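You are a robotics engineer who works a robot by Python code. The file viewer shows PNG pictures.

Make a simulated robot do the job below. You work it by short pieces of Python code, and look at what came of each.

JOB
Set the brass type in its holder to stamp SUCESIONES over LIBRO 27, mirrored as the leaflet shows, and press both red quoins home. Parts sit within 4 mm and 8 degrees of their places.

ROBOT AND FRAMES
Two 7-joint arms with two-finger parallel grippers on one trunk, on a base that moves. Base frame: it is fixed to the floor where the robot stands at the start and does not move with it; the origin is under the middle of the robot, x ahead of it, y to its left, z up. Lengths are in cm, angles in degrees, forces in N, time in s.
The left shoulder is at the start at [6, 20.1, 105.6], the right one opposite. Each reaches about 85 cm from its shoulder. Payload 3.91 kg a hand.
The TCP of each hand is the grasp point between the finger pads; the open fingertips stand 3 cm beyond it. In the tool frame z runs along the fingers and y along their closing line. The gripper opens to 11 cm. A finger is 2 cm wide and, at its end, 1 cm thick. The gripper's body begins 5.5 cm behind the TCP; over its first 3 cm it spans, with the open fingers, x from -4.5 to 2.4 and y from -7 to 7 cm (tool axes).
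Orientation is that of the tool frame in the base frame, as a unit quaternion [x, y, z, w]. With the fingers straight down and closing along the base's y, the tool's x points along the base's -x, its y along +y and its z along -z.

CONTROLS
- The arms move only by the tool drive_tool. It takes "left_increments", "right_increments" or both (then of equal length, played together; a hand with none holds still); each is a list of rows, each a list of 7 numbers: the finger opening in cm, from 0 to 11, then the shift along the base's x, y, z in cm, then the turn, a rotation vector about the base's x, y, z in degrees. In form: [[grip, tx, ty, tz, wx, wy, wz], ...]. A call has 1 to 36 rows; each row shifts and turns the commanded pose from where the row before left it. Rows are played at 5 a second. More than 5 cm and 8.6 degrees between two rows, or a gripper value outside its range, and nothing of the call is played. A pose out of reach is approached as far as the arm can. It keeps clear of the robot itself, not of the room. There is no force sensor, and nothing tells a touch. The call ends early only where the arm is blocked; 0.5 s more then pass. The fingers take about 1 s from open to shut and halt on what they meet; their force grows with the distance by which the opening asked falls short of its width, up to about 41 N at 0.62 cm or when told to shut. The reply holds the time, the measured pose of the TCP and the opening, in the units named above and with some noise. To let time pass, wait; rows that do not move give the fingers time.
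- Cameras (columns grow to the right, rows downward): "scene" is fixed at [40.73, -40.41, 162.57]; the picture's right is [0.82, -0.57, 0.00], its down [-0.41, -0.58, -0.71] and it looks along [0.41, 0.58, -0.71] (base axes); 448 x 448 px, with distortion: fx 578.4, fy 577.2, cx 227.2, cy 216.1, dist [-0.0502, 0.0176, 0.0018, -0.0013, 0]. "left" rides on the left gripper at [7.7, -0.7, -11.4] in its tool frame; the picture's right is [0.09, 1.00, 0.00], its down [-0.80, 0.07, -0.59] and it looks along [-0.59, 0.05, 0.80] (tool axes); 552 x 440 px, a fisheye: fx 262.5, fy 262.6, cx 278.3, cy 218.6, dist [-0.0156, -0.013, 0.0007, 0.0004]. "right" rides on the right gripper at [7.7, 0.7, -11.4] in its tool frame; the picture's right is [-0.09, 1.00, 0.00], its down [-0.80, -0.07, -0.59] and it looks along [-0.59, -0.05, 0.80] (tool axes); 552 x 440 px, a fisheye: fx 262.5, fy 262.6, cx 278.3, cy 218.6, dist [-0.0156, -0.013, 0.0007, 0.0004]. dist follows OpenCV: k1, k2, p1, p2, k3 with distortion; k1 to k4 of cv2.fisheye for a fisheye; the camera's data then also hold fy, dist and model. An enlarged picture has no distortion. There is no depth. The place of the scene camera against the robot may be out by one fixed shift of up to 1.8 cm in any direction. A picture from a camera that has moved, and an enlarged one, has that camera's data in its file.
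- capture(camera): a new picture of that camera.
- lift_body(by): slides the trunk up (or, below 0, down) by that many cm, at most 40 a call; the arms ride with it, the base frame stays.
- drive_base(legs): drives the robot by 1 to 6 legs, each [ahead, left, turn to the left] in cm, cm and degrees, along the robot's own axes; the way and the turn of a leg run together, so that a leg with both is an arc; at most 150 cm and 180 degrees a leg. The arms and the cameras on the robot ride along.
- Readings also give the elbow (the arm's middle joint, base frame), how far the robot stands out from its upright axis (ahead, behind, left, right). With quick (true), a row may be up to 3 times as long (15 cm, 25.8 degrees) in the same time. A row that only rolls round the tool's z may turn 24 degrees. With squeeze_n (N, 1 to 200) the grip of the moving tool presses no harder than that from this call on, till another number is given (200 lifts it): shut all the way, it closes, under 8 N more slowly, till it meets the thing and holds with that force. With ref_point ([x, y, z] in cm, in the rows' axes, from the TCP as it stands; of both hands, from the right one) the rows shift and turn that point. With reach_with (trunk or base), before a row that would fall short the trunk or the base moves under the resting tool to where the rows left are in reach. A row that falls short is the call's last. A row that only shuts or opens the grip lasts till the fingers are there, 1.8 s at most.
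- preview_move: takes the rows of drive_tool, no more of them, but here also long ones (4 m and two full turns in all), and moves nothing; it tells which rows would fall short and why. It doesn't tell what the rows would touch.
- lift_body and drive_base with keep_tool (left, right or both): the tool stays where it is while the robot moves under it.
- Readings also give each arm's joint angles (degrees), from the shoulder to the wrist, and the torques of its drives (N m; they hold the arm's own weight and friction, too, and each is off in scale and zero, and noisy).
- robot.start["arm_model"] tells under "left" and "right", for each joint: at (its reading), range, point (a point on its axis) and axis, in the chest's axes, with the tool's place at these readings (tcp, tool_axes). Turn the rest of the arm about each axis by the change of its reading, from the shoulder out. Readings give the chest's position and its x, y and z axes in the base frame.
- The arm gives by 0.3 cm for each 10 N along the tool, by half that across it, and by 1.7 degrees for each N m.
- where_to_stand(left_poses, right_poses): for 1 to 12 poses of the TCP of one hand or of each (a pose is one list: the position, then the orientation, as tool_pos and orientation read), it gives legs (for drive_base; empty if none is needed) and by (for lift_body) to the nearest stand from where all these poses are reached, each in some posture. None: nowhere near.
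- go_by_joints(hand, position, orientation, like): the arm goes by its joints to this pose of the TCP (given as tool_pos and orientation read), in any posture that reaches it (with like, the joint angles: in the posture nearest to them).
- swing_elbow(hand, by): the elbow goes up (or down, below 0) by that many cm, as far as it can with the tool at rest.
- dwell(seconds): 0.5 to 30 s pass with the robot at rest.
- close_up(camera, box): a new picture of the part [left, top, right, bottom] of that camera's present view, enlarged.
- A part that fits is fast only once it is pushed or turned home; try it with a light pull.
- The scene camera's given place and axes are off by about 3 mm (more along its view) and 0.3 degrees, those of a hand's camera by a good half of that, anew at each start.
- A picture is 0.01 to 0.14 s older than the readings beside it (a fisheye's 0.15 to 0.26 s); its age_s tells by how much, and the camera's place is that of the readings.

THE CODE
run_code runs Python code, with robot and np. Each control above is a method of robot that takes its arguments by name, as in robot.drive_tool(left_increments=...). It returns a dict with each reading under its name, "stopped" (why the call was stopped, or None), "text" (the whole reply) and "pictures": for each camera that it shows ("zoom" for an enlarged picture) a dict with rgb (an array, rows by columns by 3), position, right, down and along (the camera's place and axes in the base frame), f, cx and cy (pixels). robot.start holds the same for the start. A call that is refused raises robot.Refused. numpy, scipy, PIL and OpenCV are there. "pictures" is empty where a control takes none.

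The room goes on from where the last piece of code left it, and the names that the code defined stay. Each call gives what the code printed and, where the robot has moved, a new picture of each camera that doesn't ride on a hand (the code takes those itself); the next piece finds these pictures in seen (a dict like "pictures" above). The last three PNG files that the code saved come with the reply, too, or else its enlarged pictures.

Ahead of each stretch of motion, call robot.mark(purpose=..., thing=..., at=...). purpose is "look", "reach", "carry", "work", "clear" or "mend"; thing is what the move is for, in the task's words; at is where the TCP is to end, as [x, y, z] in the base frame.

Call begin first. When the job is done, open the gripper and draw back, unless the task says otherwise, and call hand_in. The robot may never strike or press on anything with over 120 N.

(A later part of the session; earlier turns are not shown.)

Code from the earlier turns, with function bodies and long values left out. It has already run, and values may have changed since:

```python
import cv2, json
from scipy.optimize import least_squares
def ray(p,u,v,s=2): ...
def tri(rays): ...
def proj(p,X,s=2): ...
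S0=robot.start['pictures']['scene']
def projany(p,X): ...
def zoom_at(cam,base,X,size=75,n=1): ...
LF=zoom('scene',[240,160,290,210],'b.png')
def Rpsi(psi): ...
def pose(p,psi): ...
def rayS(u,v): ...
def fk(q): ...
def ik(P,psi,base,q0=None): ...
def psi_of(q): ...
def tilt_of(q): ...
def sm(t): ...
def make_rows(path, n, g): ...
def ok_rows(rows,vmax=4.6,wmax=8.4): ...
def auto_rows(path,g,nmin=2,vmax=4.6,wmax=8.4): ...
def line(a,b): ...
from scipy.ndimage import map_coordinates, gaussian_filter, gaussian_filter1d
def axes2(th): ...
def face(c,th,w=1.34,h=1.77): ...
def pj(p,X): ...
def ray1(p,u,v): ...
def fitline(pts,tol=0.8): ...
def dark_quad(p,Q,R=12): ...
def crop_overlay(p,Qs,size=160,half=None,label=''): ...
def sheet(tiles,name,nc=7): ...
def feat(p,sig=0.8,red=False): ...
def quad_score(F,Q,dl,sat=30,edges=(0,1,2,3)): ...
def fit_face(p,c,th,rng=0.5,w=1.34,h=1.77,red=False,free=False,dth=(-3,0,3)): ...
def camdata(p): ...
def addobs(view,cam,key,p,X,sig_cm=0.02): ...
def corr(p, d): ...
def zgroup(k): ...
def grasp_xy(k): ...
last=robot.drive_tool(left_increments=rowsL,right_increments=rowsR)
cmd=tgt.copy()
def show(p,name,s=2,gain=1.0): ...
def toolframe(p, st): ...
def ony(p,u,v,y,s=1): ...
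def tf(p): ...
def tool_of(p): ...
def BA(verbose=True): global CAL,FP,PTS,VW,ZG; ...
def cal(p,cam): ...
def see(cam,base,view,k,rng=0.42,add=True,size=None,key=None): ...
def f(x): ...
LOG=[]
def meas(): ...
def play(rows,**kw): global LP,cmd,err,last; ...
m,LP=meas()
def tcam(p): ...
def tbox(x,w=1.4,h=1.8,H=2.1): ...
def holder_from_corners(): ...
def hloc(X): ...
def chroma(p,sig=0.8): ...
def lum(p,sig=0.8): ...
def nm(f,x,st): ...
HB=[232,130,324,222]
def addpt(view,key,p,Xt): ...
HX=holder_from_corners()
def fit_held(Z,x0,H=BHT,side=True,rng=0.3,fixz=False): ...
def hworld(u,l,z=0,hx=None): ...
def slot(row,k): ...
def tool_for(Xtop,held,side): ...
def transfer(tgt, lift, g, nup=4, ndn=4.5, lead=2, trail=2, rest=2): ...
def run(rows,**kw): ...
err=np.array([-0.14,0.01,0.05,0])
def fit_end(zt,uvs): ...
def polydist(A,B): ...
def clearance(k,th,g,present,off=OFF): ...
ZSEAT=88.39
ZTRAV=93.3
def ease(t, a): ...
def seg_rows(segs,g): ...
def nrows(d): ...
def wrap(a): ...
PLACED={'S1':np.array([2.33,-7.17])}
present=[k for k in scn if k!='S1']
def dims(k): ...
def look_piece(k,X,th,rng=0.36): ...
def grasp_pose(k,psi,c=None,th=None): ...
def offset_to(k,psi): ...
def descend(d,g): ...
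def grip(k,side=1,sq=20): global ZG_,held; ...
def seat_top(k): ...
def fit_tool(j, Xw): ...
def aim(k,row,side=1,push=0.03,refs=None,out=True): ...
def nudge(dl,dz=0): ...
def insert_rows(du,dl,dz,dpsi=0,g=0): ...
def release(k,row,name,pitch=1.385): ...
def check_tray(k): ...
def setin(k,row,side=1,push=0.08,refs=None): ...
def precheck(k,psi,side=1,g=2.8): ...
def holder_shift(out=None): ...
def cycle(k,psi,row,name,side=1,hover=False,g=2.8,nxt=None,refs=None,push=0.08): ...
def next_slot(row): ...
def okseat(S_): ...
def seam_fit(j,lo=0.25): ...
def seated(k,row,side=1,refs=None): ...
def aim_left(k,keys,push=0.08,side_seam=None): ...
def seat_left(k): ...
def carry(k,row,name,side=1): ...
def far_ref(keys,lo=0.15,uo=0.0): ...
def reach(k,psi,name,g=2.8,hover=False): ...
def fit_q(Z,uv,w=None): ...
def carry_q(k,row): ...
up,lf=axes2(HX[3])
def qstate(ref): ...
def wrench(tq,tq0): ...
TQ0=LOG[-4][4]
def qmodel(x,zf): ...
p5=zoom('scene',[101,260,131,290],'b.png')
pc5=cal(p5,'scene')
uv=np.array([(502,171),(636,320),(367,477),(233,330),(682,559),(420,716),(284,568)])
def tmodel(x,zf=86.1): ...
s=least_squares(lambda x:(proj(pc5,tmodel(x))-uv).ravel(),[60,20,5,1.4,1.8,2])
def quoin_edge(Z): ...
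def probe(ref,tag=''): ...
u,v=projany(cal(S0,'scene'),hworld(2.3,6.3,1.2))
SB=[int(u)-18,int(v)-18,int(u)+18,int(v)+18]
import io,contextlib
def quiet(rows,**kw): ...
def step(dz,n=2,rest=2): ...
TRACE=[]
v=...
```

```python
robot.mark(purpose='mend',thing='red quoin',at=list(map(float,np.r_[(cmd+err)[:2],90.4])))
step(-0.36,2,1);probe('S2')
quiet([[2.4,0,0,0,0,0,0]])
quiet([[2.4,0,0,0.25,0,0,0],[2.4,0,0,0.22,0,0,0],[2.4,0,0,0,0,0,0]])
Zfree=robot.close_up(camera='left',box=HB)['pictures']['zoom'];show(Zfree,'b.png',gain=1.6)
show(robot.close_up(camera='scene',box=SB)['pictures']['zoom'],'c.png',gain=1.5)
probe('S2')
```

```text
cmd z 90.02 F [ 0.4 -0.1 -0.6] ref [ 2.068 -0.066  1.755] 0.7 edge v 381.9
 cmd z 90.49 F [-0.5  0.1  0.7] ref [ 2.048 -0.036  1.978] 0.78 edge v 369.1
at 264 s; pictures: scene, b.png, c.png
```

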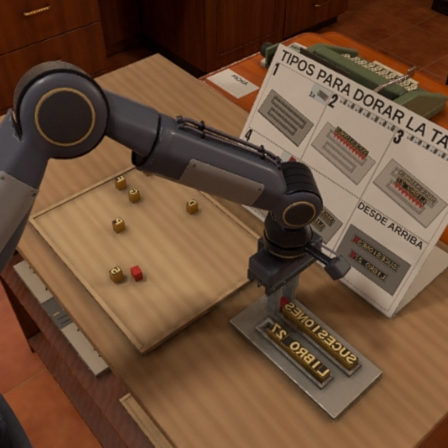

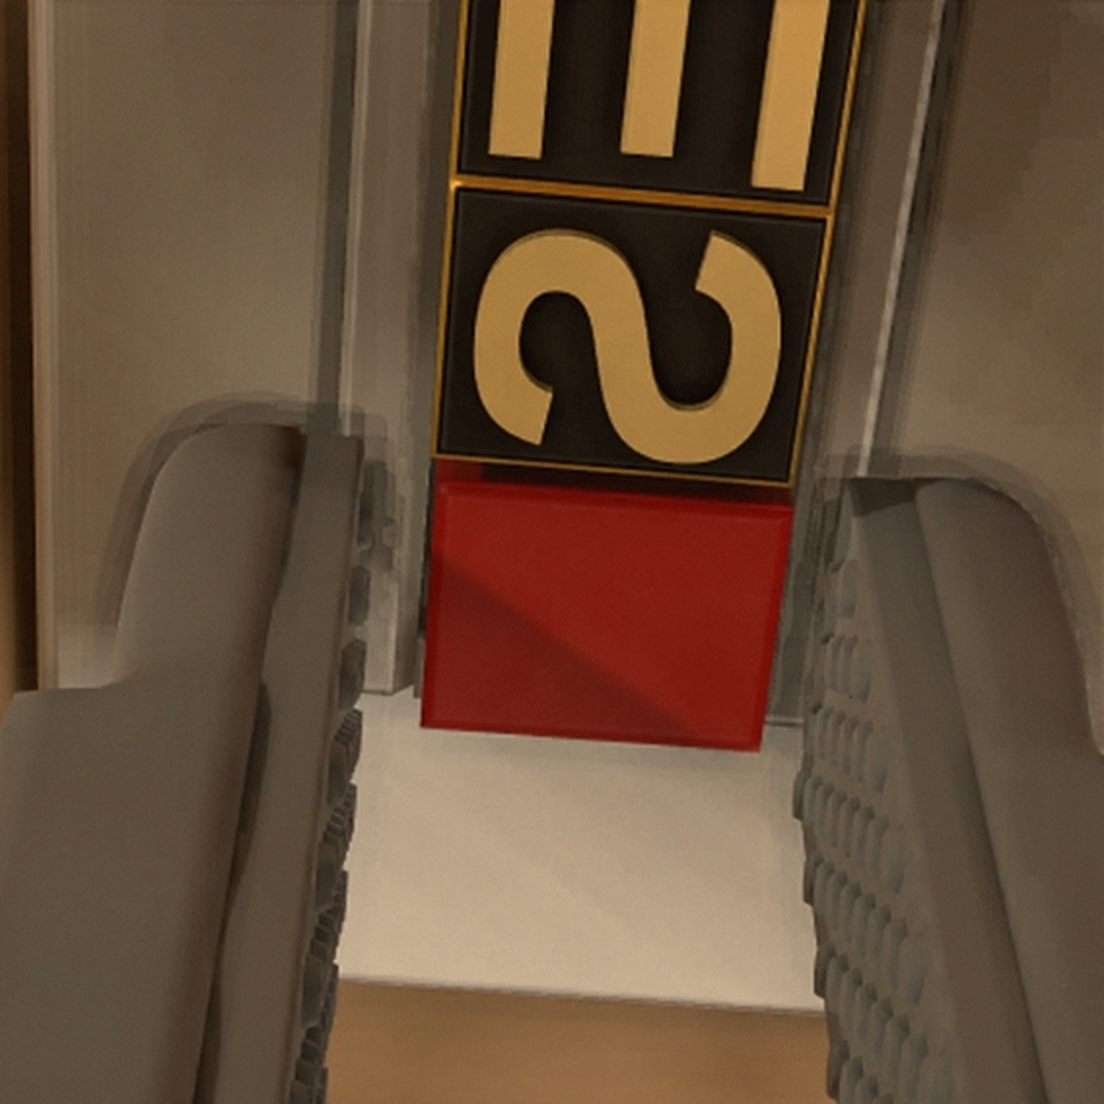

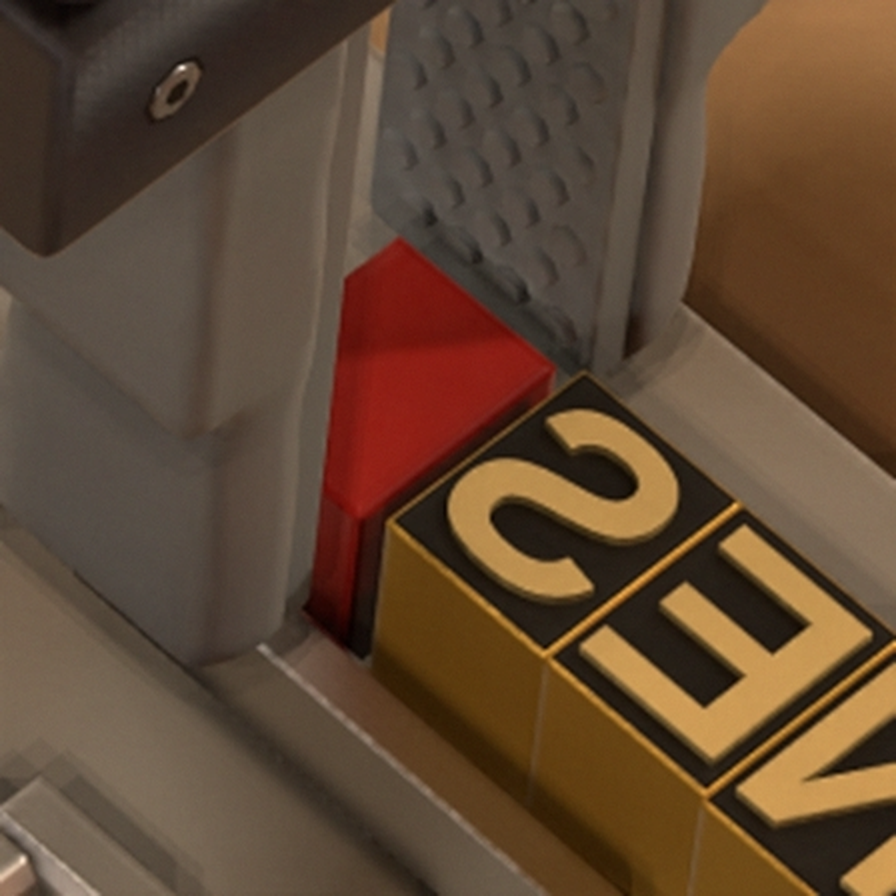

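```python
zs=cal(robot.close_up(camera='scene',box=SB)['pictures']['zoom'],'scene');zh=cal(Zfree,'left')
for nm_,a,b in(('Q right-far',(437,480),(554,368)),('Q right-near',(795,506),(358,513)),('Q left-far',(421,727),(400,237)),('S left-far',(432,455),(584,371)),('S left-near',(797,487),(387,521))):
    x,e=tri([ray(zh,*a),ray(zs,*b)]);print(nm_,hloc(x).round(3),np.round(e,3))
TRACE=[]
quiet([[0,0,0,0,0,0,0]],squeeze_n=200);probe('S2','closed')
robot.mark(purpose='work',thing='red quoin',at=list(map(float,(cmd+err)[:3])))
rows=seg_rows([(0,3,[0,0,1.6,0]),(3,5,np.r_[lf*-0.07+[0,0,-1.65],0])],0)+[[0,0,0,0,0,0,0]]*2
quiet(rows);probe('S2','back')
for dz in(-0.3,-0.3,-0.3):
    step(dz);probe('S2')
sheet([cv2.resize(t[4]['rgb'],(360,360)) for t in TRACE],'c.png',3)
```

```text
Q right-far [3.208 6.322 1.128] [0.07 0.07]
Q right-near [1.398 6.281 1.229] [0.093 0.093]
Q left-far [3.207 7.729 1.138] [0.05 0.05]
S left-far [3.24  6.108 1.29 ] [0.066 0.066]
S left-near [1.421 6.082 1.365] [0.065 0.065]
closed cmd z 90.49 F [ 0.1 -0.  -0.2] ref [ 2.002 -0.037  2.085] 0.77 edge v 367.5
back cmd z 90.44 F [ 0.7 -0.3 -2.4] ref [ 1.973 -0.051  2.086] 0.77 edge v 367.5
 cmd z 90.14 F [-0.  -1.9 -8.5] ref [ 1.961 -0.043  2.102] 0.73 edge v 367.5
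 cmd z 89.84 F [  1.2  -2.7 -13.9] ref [ 1.961 -0.042  2.098] 0.75 edge v 367.5
 cmd z 89.54 F [  2.2  -3.5 -18. ] ref [ 1.962 -0.044  2.094] 0.77 edge v 367.5
at 270 s; pictures: scene, c.png
```

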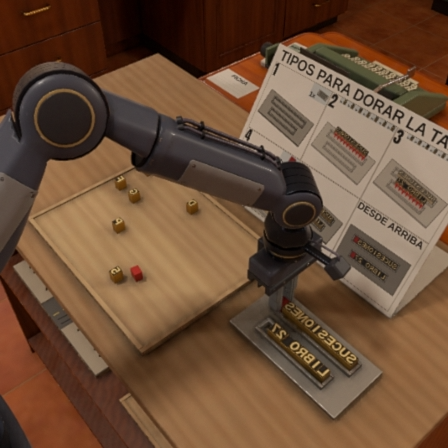

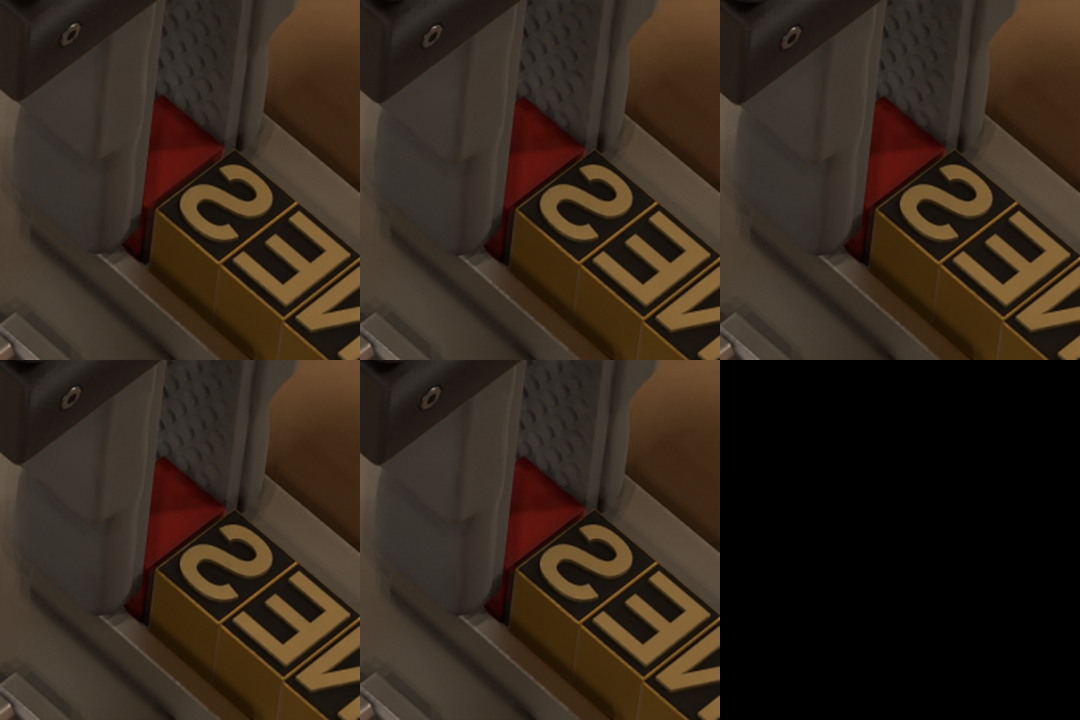

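```python
step(0.98,3);probe('S2','neutral')
step(0.14,1);probe('S2','pull')
```

```text
neutral cmd z 90.52 F [ 0.6 -0.3  0.7] ref [ 1.962 -0.042  2.104] 0.72 edge v 367.5
pull cmd z 90.66 F [0.1 0.7 4.1] ref [ 1.962 -0.042  2.106] 0.75 edge v 367.5
at 272 s; pictures: scene, 877_zoom.png, 878_zoom.png, 879_zoom.png
```

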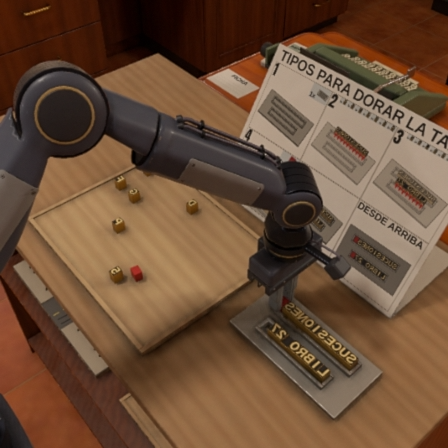

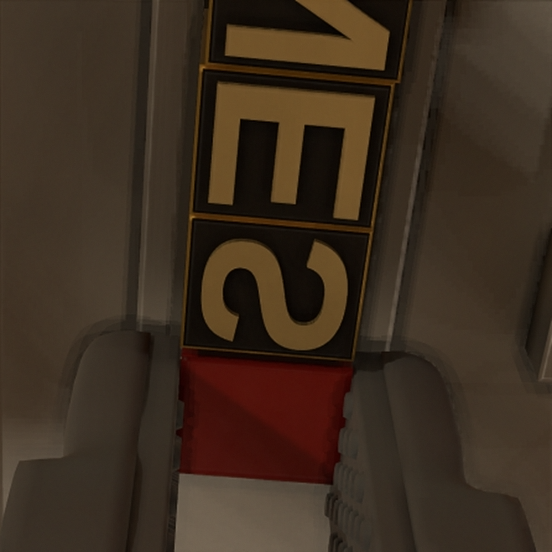

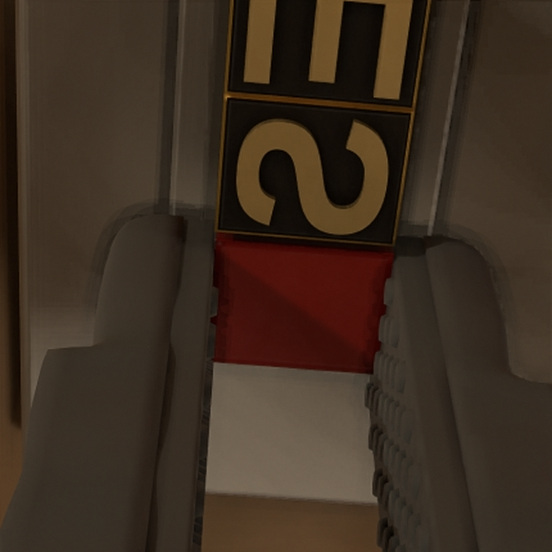

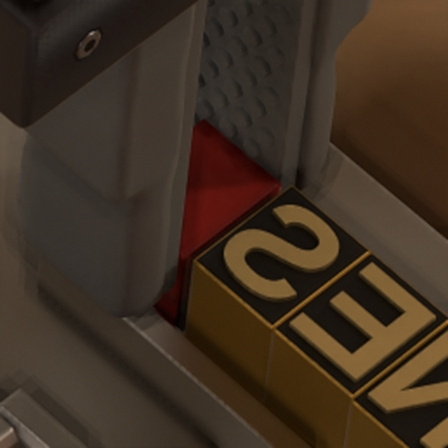

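```python
robot.mark(purpose='clear',thing='red quoin',at=list(map(float,np.r_[(cmd+err)[:2],ZTRAV])))
step(-0.17,1,1);probe('S2','rest')
play([[2.8,0,0,0,0,0,0]])
Qref=robot.close_up(camera='scene',box=SB)['pictures']['zoom']
Zr=robot.close_up(camera='left',box=HB)['pictures']['zoom'];show(Zr,'a.png',gain=1.6);probe('S2','open')
check_tray('Q1')
OFF=0.56
reach('Q1',-3.4,'red quoin')
Z=robot.close_up(camera='left',box=HB)['pictures']['zoom'];show(Z,'b.png',gain=1.6)
show(robot.close_up(camera='scene',box=SB)['pictures']['zoom'],'c.png',gain=1.5)
```

```text
rest cmd z 90.49 F [0.2 0.5 2. ] ref [ 1.961 -0.041  2.107] 0.8 edge v 367.5
t 272.8 rows 1 stop None at [ 7.896e+01 -9.000e-02  9.052e+01  9.662e+01] err [-0.29  0.05  0.03  0.06] tilt [ 0. -0.] gap 2.78 tq [-5.69, -14.97, 2.22, -5.21, 0.04, 0.05, -0.05]
open cmd z 90.49 F [-0.1 -0.1 -0.3] ref [ 1.984 -0.016  2.151] 0.74 edge v 363.5
  scene check Q1 [0.   0.01 0.  ] 0.2 0.81
t 277.3 rows 22 stop None at [63.54 18.73 90.25 -3.45] err [-0.26  0.13  0.03 -0.03] tilt [-0.11  0.  ] gap 2.78 tq [-2.76, -11.74, 2.25, -3.7, 0.04, 0.05, -0.04]
at 277 s; pictures: scene, a.png, b.png, c.png
```

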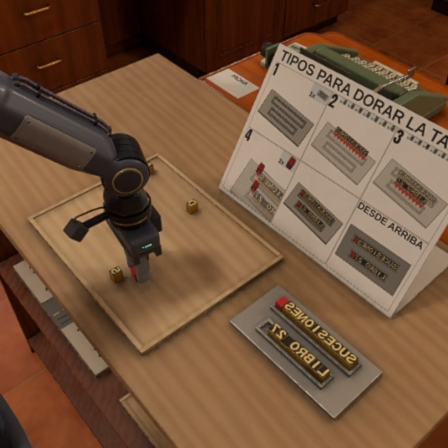

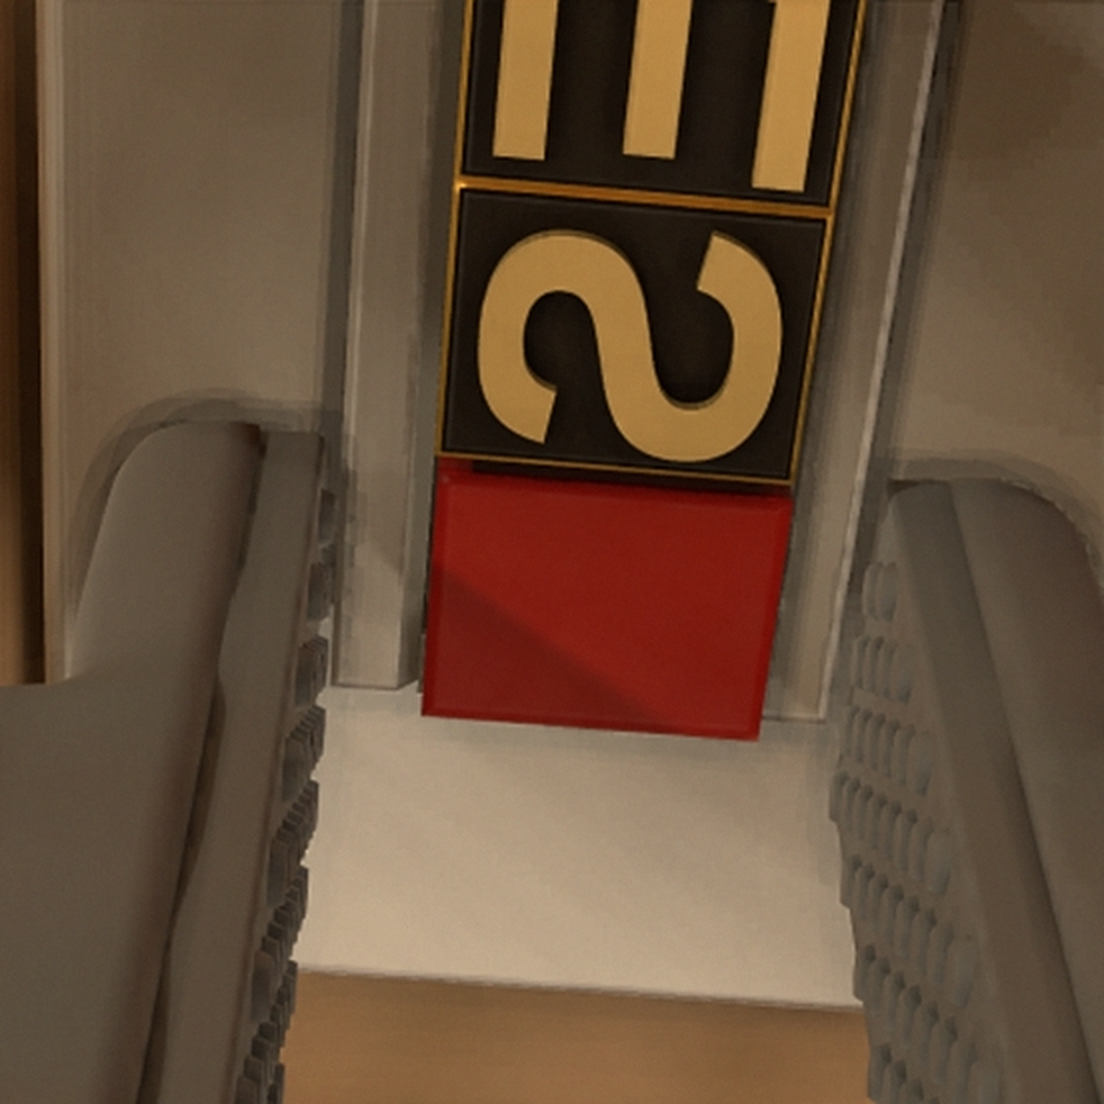

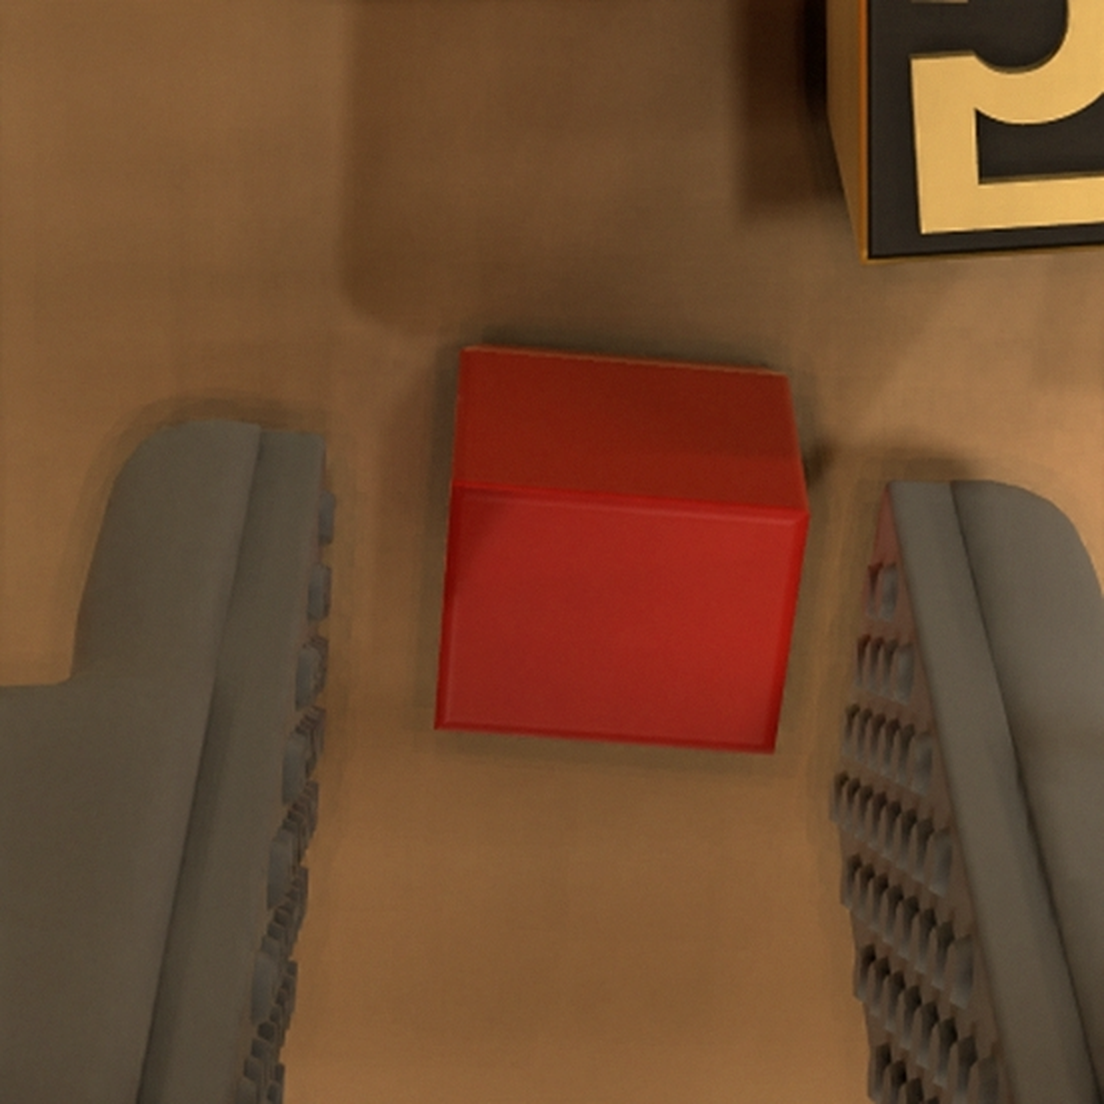

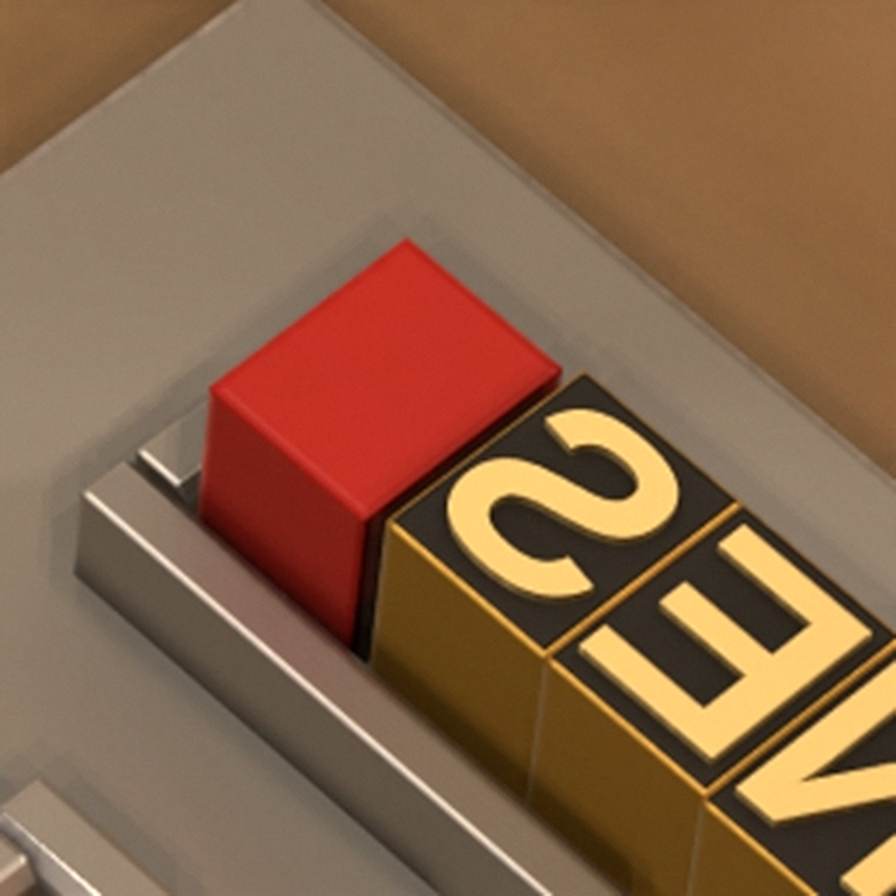

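```python
def fit_qtop(Z,uv):
    zt=tcam(Z);s=least_squares(lambda x:(proj(zt,tbox(x,1.42,1.8)[:4])-np.array(uv)).ravel(),[.5,0,2.2,0]);print(s.x.round(3),s.fun.round(1));return s.x
qa=fit_qtop(Zr,[(440,470),(792,497),(759,741),(422,715)])
qb=fit_qtop(Z,[(453,481),(808,511),(774,753),(435,728)])
HOME=np.array([1.984-qa[0],-0.016-qa[1],2.151-qa[2]]);print('type ref minus quoin when home',HOME)
play([[0,0,0,0,0,0,0]],squeeze_n=200)
Z=robot.close_up(camera='left',box=HB)['pictures']['zoom'];show(Z,'a.png',gain=1.6);print(quoin_edge(Z))
held=qb.copy();held[1]=0;present.remove('Q1')
u,l=next_slot(1);l+=0.13
X=hworld(u,l);X[2]=ZSEAT-0.17;fin=tool_for(X,held,1)
X=hworld(u,l+0.3);X[2]=ZSEAT-0.17+1.15;hov=tool_for(X,held,1)
rows=transfer(hov-np.array([-0.27,0.1,0.04,0]),cmd[2]+3.8,0,trail=1.5)
pv=robot.preview_move(left_increments=rows)['text'];assert 'every row is in reach' in pv,pv
robot.mark(purpose='carry',thing='red quoin',at=list(map(float,fin[:3])))
play(rows);TQ0=last['left_joint torques']
u,v=projany(cal(S0,'scene'),hworld(-2.3,4.9,1.2));SB2=[int(u)-18,int(v)-18,int(u)+18,int(v)+18];SB1=SB;SB=SB2
TRACE=[];F,x,v=probe('7','hover')
show(TRACE[-1][5],'b.png',gain=1.6);show(TRACE[-1][4],'c.png',gain=1.5)
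```

```text
[ 0.372  0.022  2.433 -0.178] [-1.  -0.   1.1  0.7 -0.8 -0.9  0.6  0.2]
[ 0.371  0.095  2.31  -0.112] [-0.1  0.8  1.  -1.  -1.2  0.2  0.3 -0.1]
type ref minus quoin when home [ 1.61163799 -0.03810571 -0.28157093]
t 278.1 rows 1 stop None at [63.54 18.75 90.29 -3.44] err [-0.26  0.15  0.07 -0.03] tilt [-0.11  0.12] gap 1.69 tq [-3.15, -10.99, 1.9, -2.98, 0.04, -0.02, 0.0]
366.4598546886403
t 282.6 rows 22 stop None at [74.54 -1.79 91.72 96.28] err [-0.27  0.04  0.08 -0.1 ] tilt [-0.08 -0.09] gap 1.69 tq [-5.06, -14.5, 2.33, -4.54, 0.01, -0.09, -0.02]
hover cmd z 91.64 F [0. 0. 0.] ref [ 2.111 -0.01   3.261] 0.76 edge v 366.8
at 283 s; pictures: scene, a.png, b.png, c.png
```

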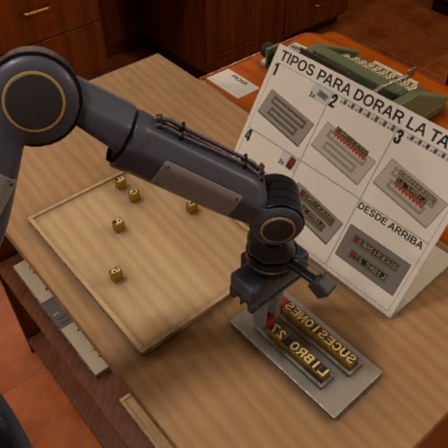

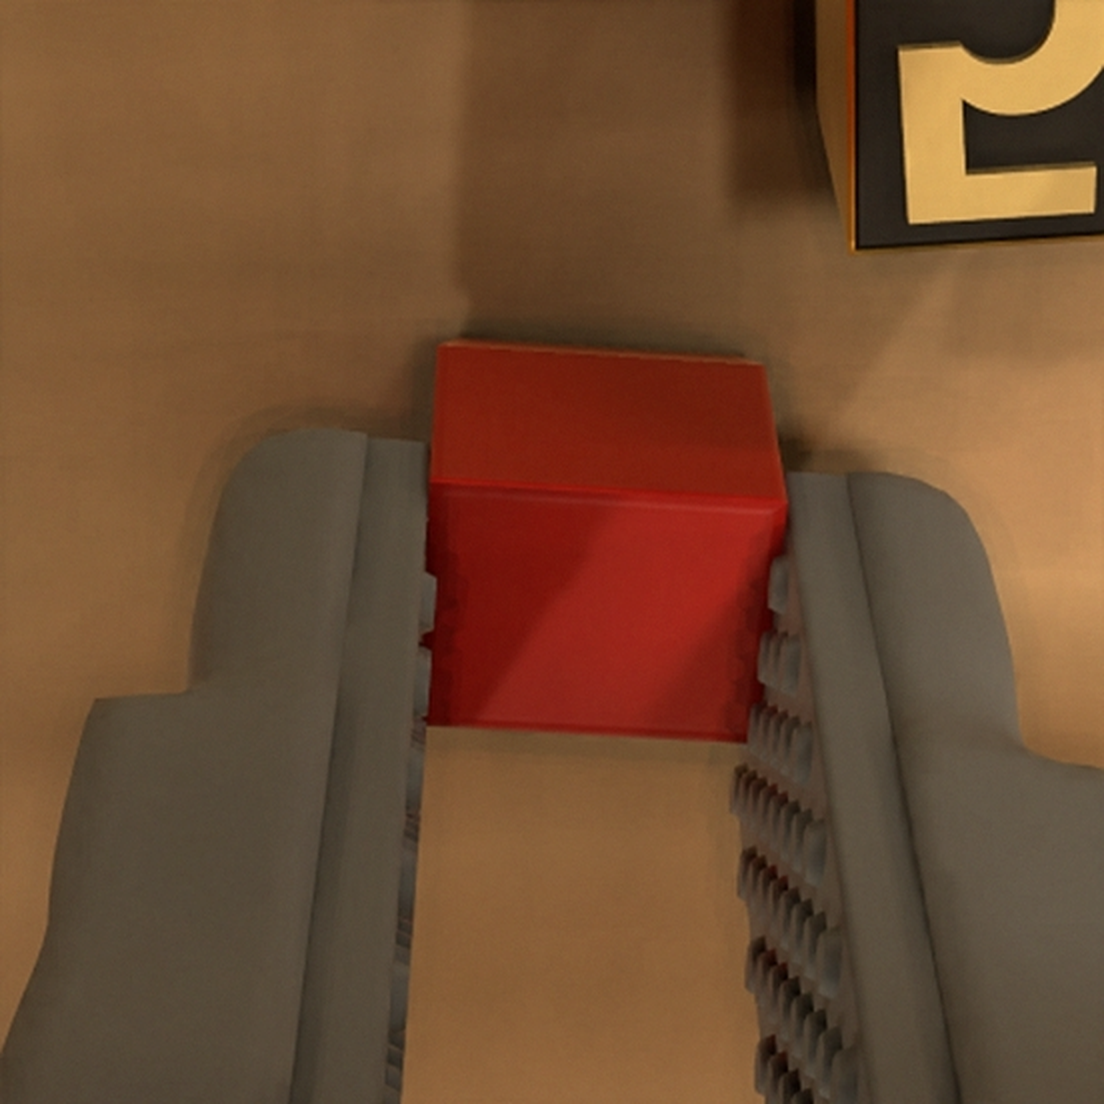

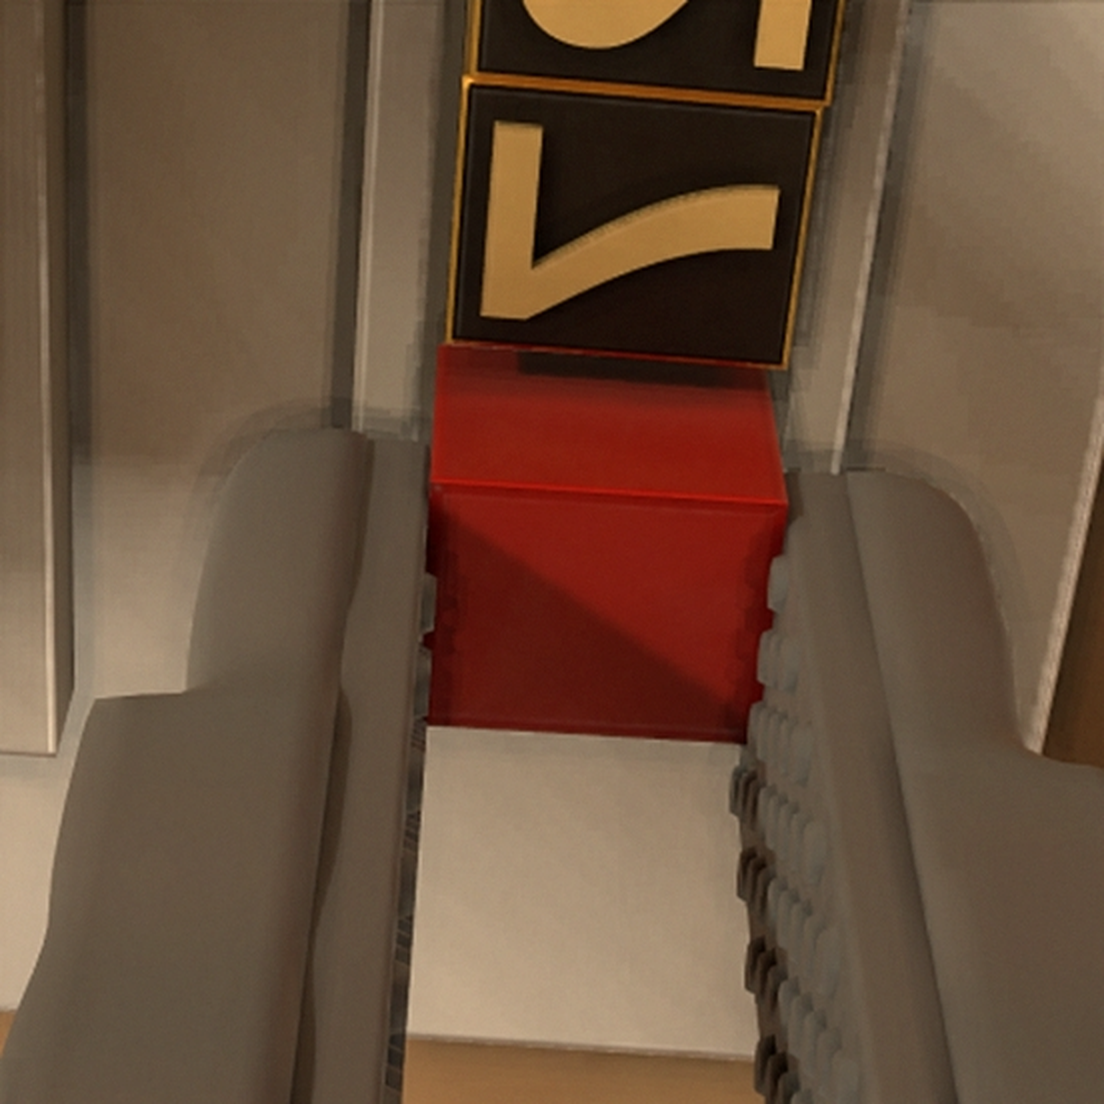

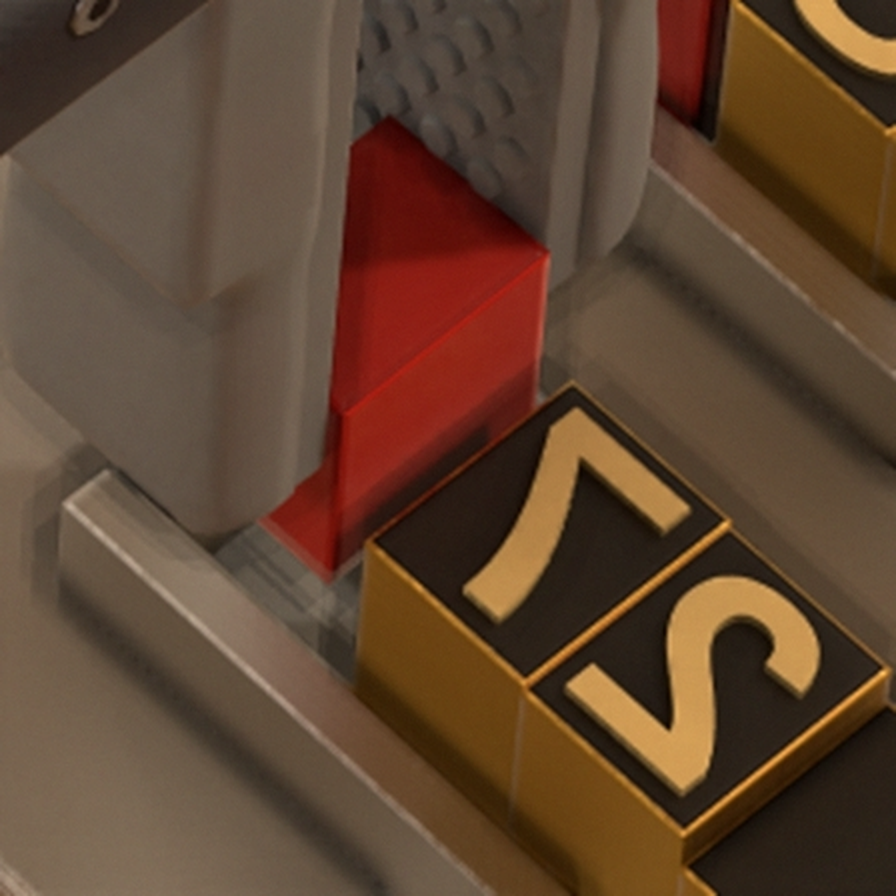

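```python
robot.mark(purpose='work',thing='red quoin',at=list(map(float,(cmd+err)[:3]+lf*-0.15+[0,0,-1.21])))
z_hover=cmd[2]
rows=seg_rows([(0,2,np.r_[up*-0.04+lf*-0.17,-0.9]),(1,4.5,[0,0,-1.2,0]),(4.5,3.5,[0,0,-0.85,0])],0)+[[0,0,0,0,0,0,0]]*2
play(rows);F,x,v=probe('7','press')
show(TRACE[-1][5],'b.png',gain=1.6);show(TRACE[-1][4],'c.png',gain=1.5)
```

```text
t 284.9 rows 10 stop None at [74.55 -1.94 90.46 95.71] err [-0.24  0.07  0.87  0.22] tilt [-0.08 -0.08] gap 1.67 tq [-3.16, -6.42, 0.67, -1.13, -0.2, -0.94, -0.26]
press cmd z 89.59 F [  3.2  -2.4 -19.3] ref [ 1.965 -0.059  2.062] 0.78 edge v 367.8
at 285 s; pictures: scene, b.png, c.png
```

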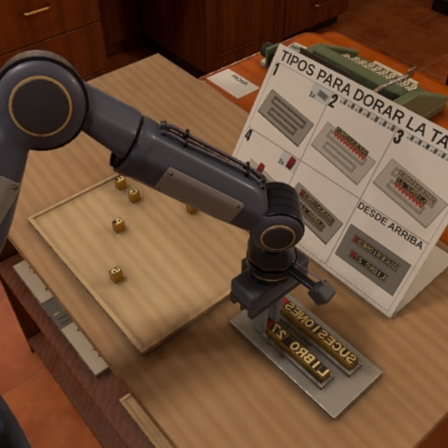

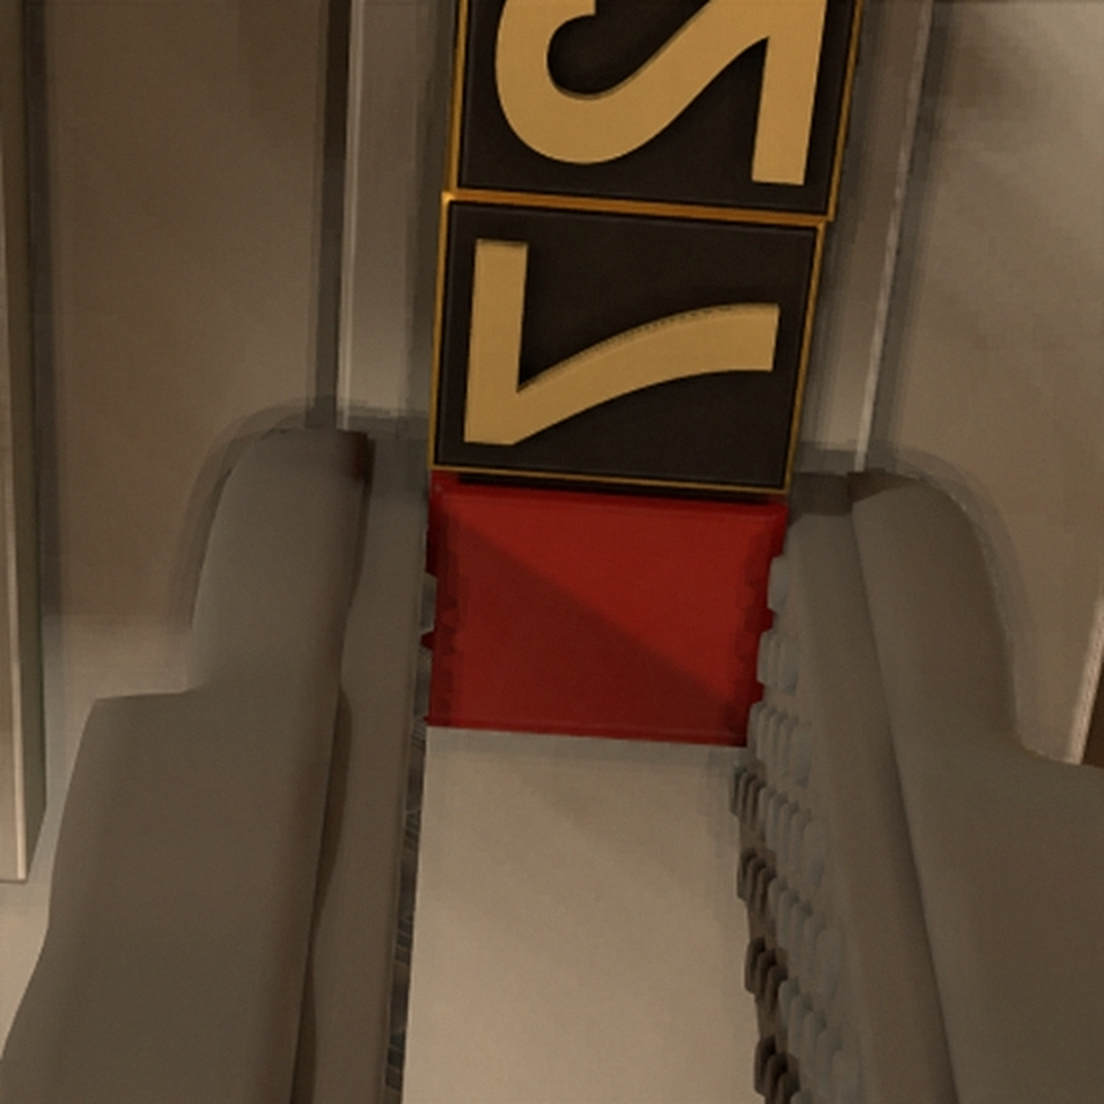

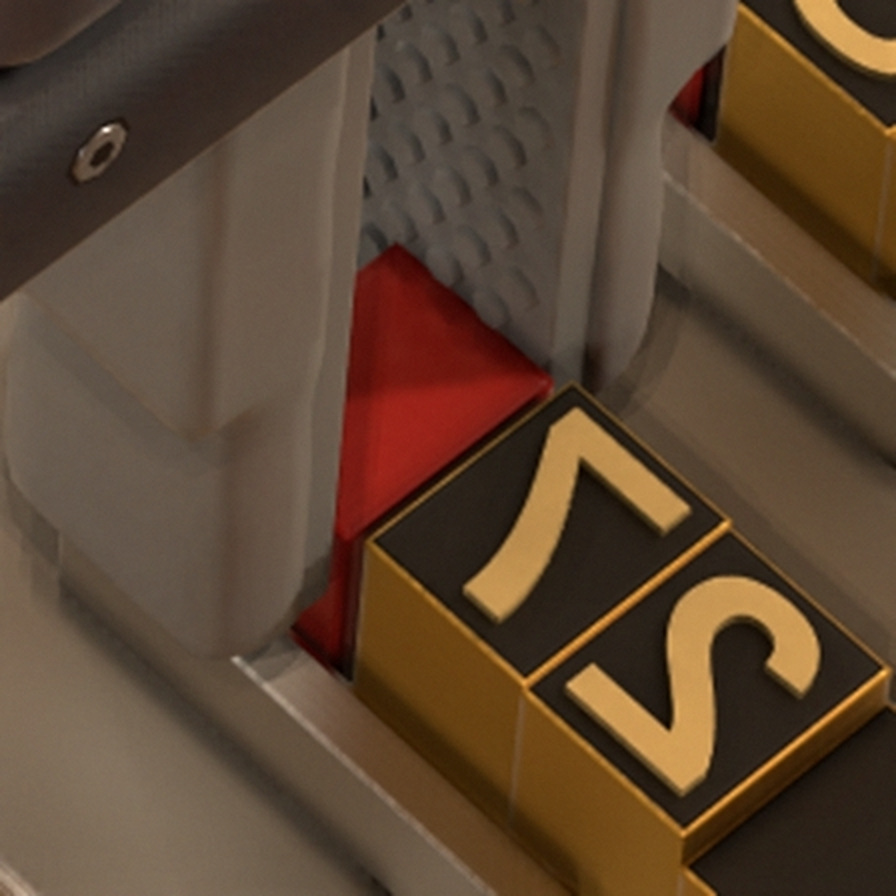

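```python
step(0.88,3);F,x,v=probe('7','neutral')
dz=float(np.clip((3.0-F[2])/24,0.03,0.25))
step(dz,1);F,x,v=probe('7','pull')
```

```text
neutral cmd z 90.47 F [-0.2  0.1  0.3] ref [ 1.934 -0.072  2.07 ] 0.74 edge v 367.8
pull cmd z 90.58 F [-0.4 -0.   0.6] ref [ 1.976 -0.081  2.119] 0.7 edge v 367.8
at 287 s; pictures: scene, 929_zoom.png, 930_zoom.png, 931_zoom.png
```

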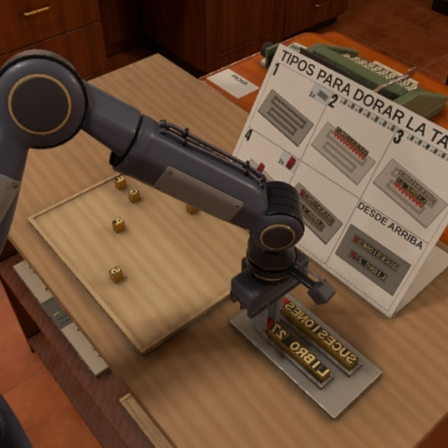

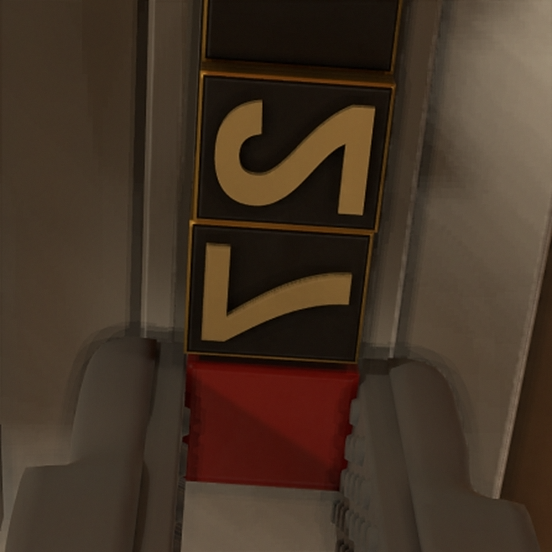

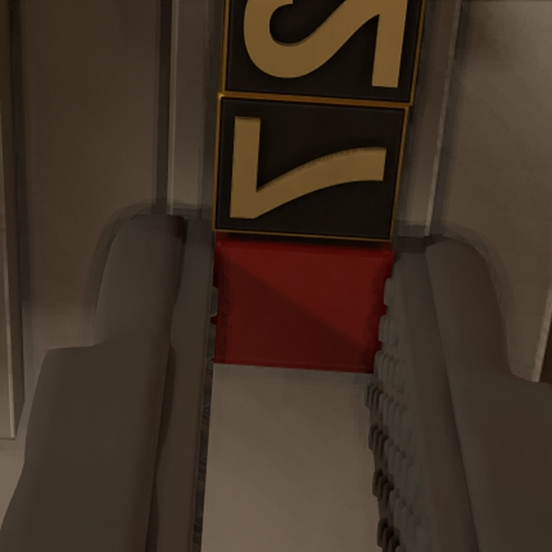

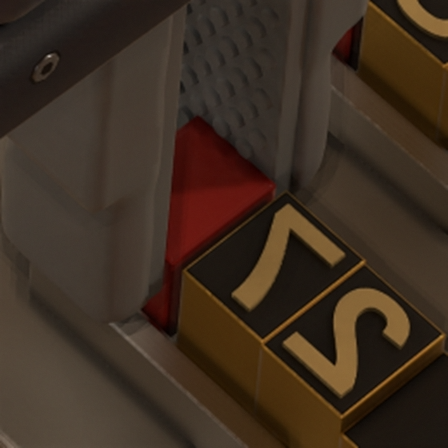

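```python
for l in LOG[-22:]: print(l[0],l[1].round(2),l[2][3].round(2),l[4][4:])
robot.mark(purpose='mend',thing='red quoin',at=list(map(float,(cmd+err)[:3]+[0,0,-0.1])))
rows=seg_rows([(0,3,[0,0,1.55,0]),(0.5,4,np.r_[up*0.01,0.95]),(3,5,[0,0,-1.7,0]),(7,3,[0,0,-0.6,0])],0)+[[0,0,0,0,0,0,0]]*2
play(rows);F,x,v=probe('7','press')
```

```text
258.3 [ 7.924e+01 -7.000e-02  8.774e+01  9.656e+01] 96.3 [-0.04, -1.3, -0.06]
259.9 [ 7.924e+01 -7.000e-02  9.009e+01  9.656e+01] 96.35 [0.1, 0.01, -0.08]
260.8 [ 7.924e+01 -7.000e-02  9.026e+01  9.656e+01] 96.32 [0.05, 0.0, -0.06]
261.7 [ 7.924e+01 -7.000e-02  9.038e+01  9.656e+01] 96.31 [0.04, -0.03, -0.05]
262.4 [ 7.924e+01 -7.000e-02  9.002e+01  9.656e+01] 96.33 [0.0, -0.12, -0.02]
263.4 [ 7.924e+01 -7.000e-02  9.002e+01  9.656e+01] 96.64 [0.03, -0.02, -0.06]
264.1 [ 7.924e+01 -7.000e-02  9.049e+01  9.656e+01] 96.58 [0.05, 0.03, -0.02]
264.9 [ 7.924e+01 -7.000e-02  9.049e+01  9.656e+01] 96.58 [0.03, -0.04, -0.04]
267.0 [79.25 -0.14 90.44 96.56] 96.58 [0.02, -0.12, -0.07]
267.9 [79.25 -0.14 90.14 96.56] 96.59 [0.36, -0.18, -0.08]
268.8 [79.25 -0.14 89.84 96.56] 96.59 [0.36, -0.56, -0.02]
269.7 [79.25 -0.14 89.54 96.56] 96.64 [0.37, -0.82, -0.03]
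270.8 [79.25 -0.14 90.52 96.56] 96.62 [0.03, -0.19, -0.07]
271.5 [79.25 -0.14 90.66 96.56] 96.62 [-0.08, 0.05, -0.06]
272.0 [79.25 -0.14 90.49 96.56] 96.63 [-0.05, 0.07, -0.08]
272.8 [79.25 -0.14 90.49 96.56] 96.62 [0.04, 0.05, -0.05]
277.3 [63.8  18.6  90.22 -3.42] -3.45 [0.04, 0.05, -0.04]
278.1 [63.8  18.6  90.22 -3.42] -3.44 [0.04, -0.02, 0.0]
282.6 [74.81 -1.83 91.64 96.38] 96.28 [0.01, -0.09, -0.02]
284.9 [74.79 -2.01 89.59 95.48] 95.71 [-0.2, -0.94, -0.26]
286.0 [74.79 -2.01 90.47 95.48] 95.33 [0.04, -0.03, -0.08]
286.7 [74.79 -2.01 90.58 95.48] 95.32 [0.06, 0.03, -0.09]
t 289.2 rows 12 stop None at [74.56 -1.9  90.47 96.15] err [-0.24  0.1   0.64 -0.28] tilt [-0.08 -0.09] gap 1.67 tq [-3.47, -8.88, 1.11, -2.54, 0.01, -0.53, -0.05]
press cmd z 89.83 F [  1.8  -1.5 -13. ] ref [ 1.964 -0.049  2.053] 0.77 edge v 367.8
at 289 s; pictures: scene, 936_zoom.png, 937_zoom.png, 938_zoom.png
```

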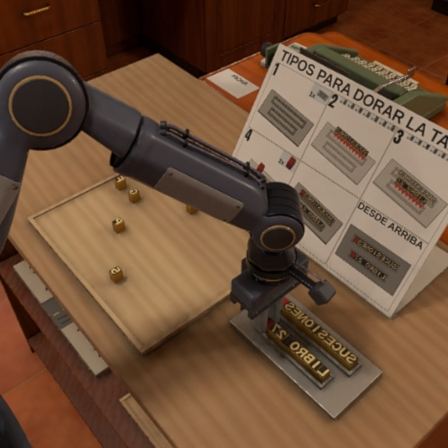

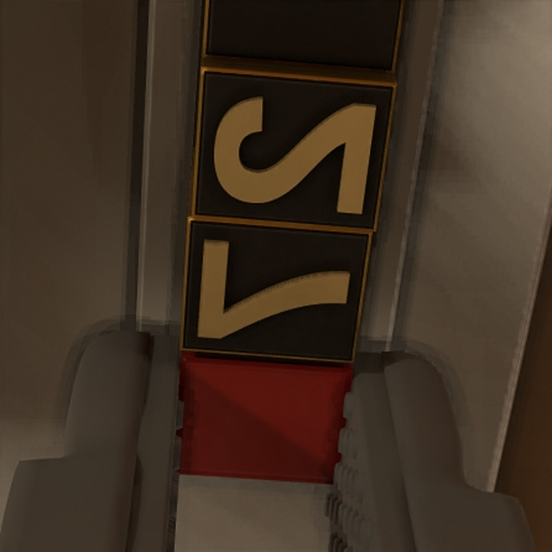

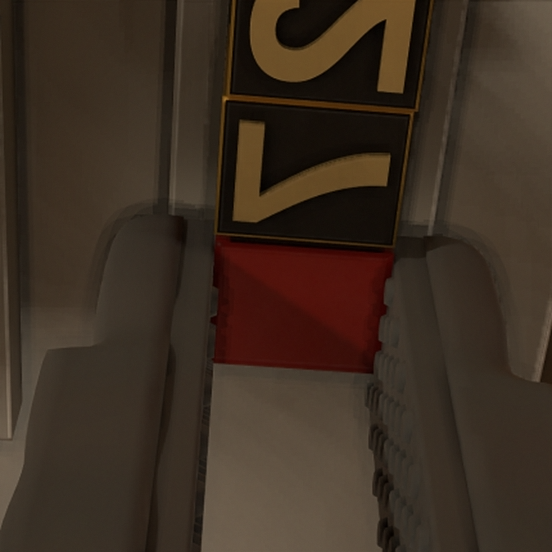

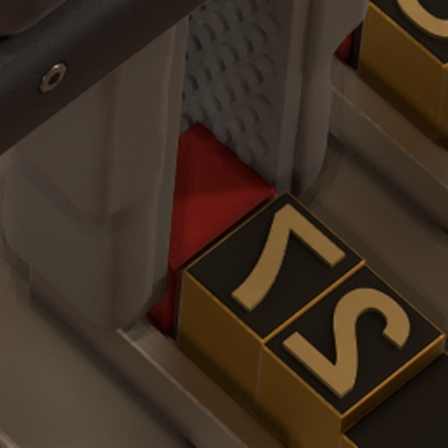

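```python
robot.mark(purpose='work',thing='red quoin',at=list(map(float,(cmd+err)[:3])))
step(0.56,4);F,x,v=probe('7','neutral')
dz=float(np.clip((3.0-F[2])/24,0.03,0.2))
step(dz,2);F,x,v=probe('7','pull');print(last['left_joint torques'])
```

```text
neutral cmd z 90.39 F [ 0.1  0.1 -2.4] ref [ 1.963 -0.048  2.054] 0.79 edge v 367.8
pull cmd z 90.59 F [-0.7  0.8  3.3] ref [ 1.962 -0.048  2.062] 0.75 edge v 367.8
[-5.29, -15.77, 2.5, -5.27, -0.01, 0.17, -0.09]
at 291 s; pictures: scene, 949_zoom.png, 950_zoom.png, 951_zoom.png
```

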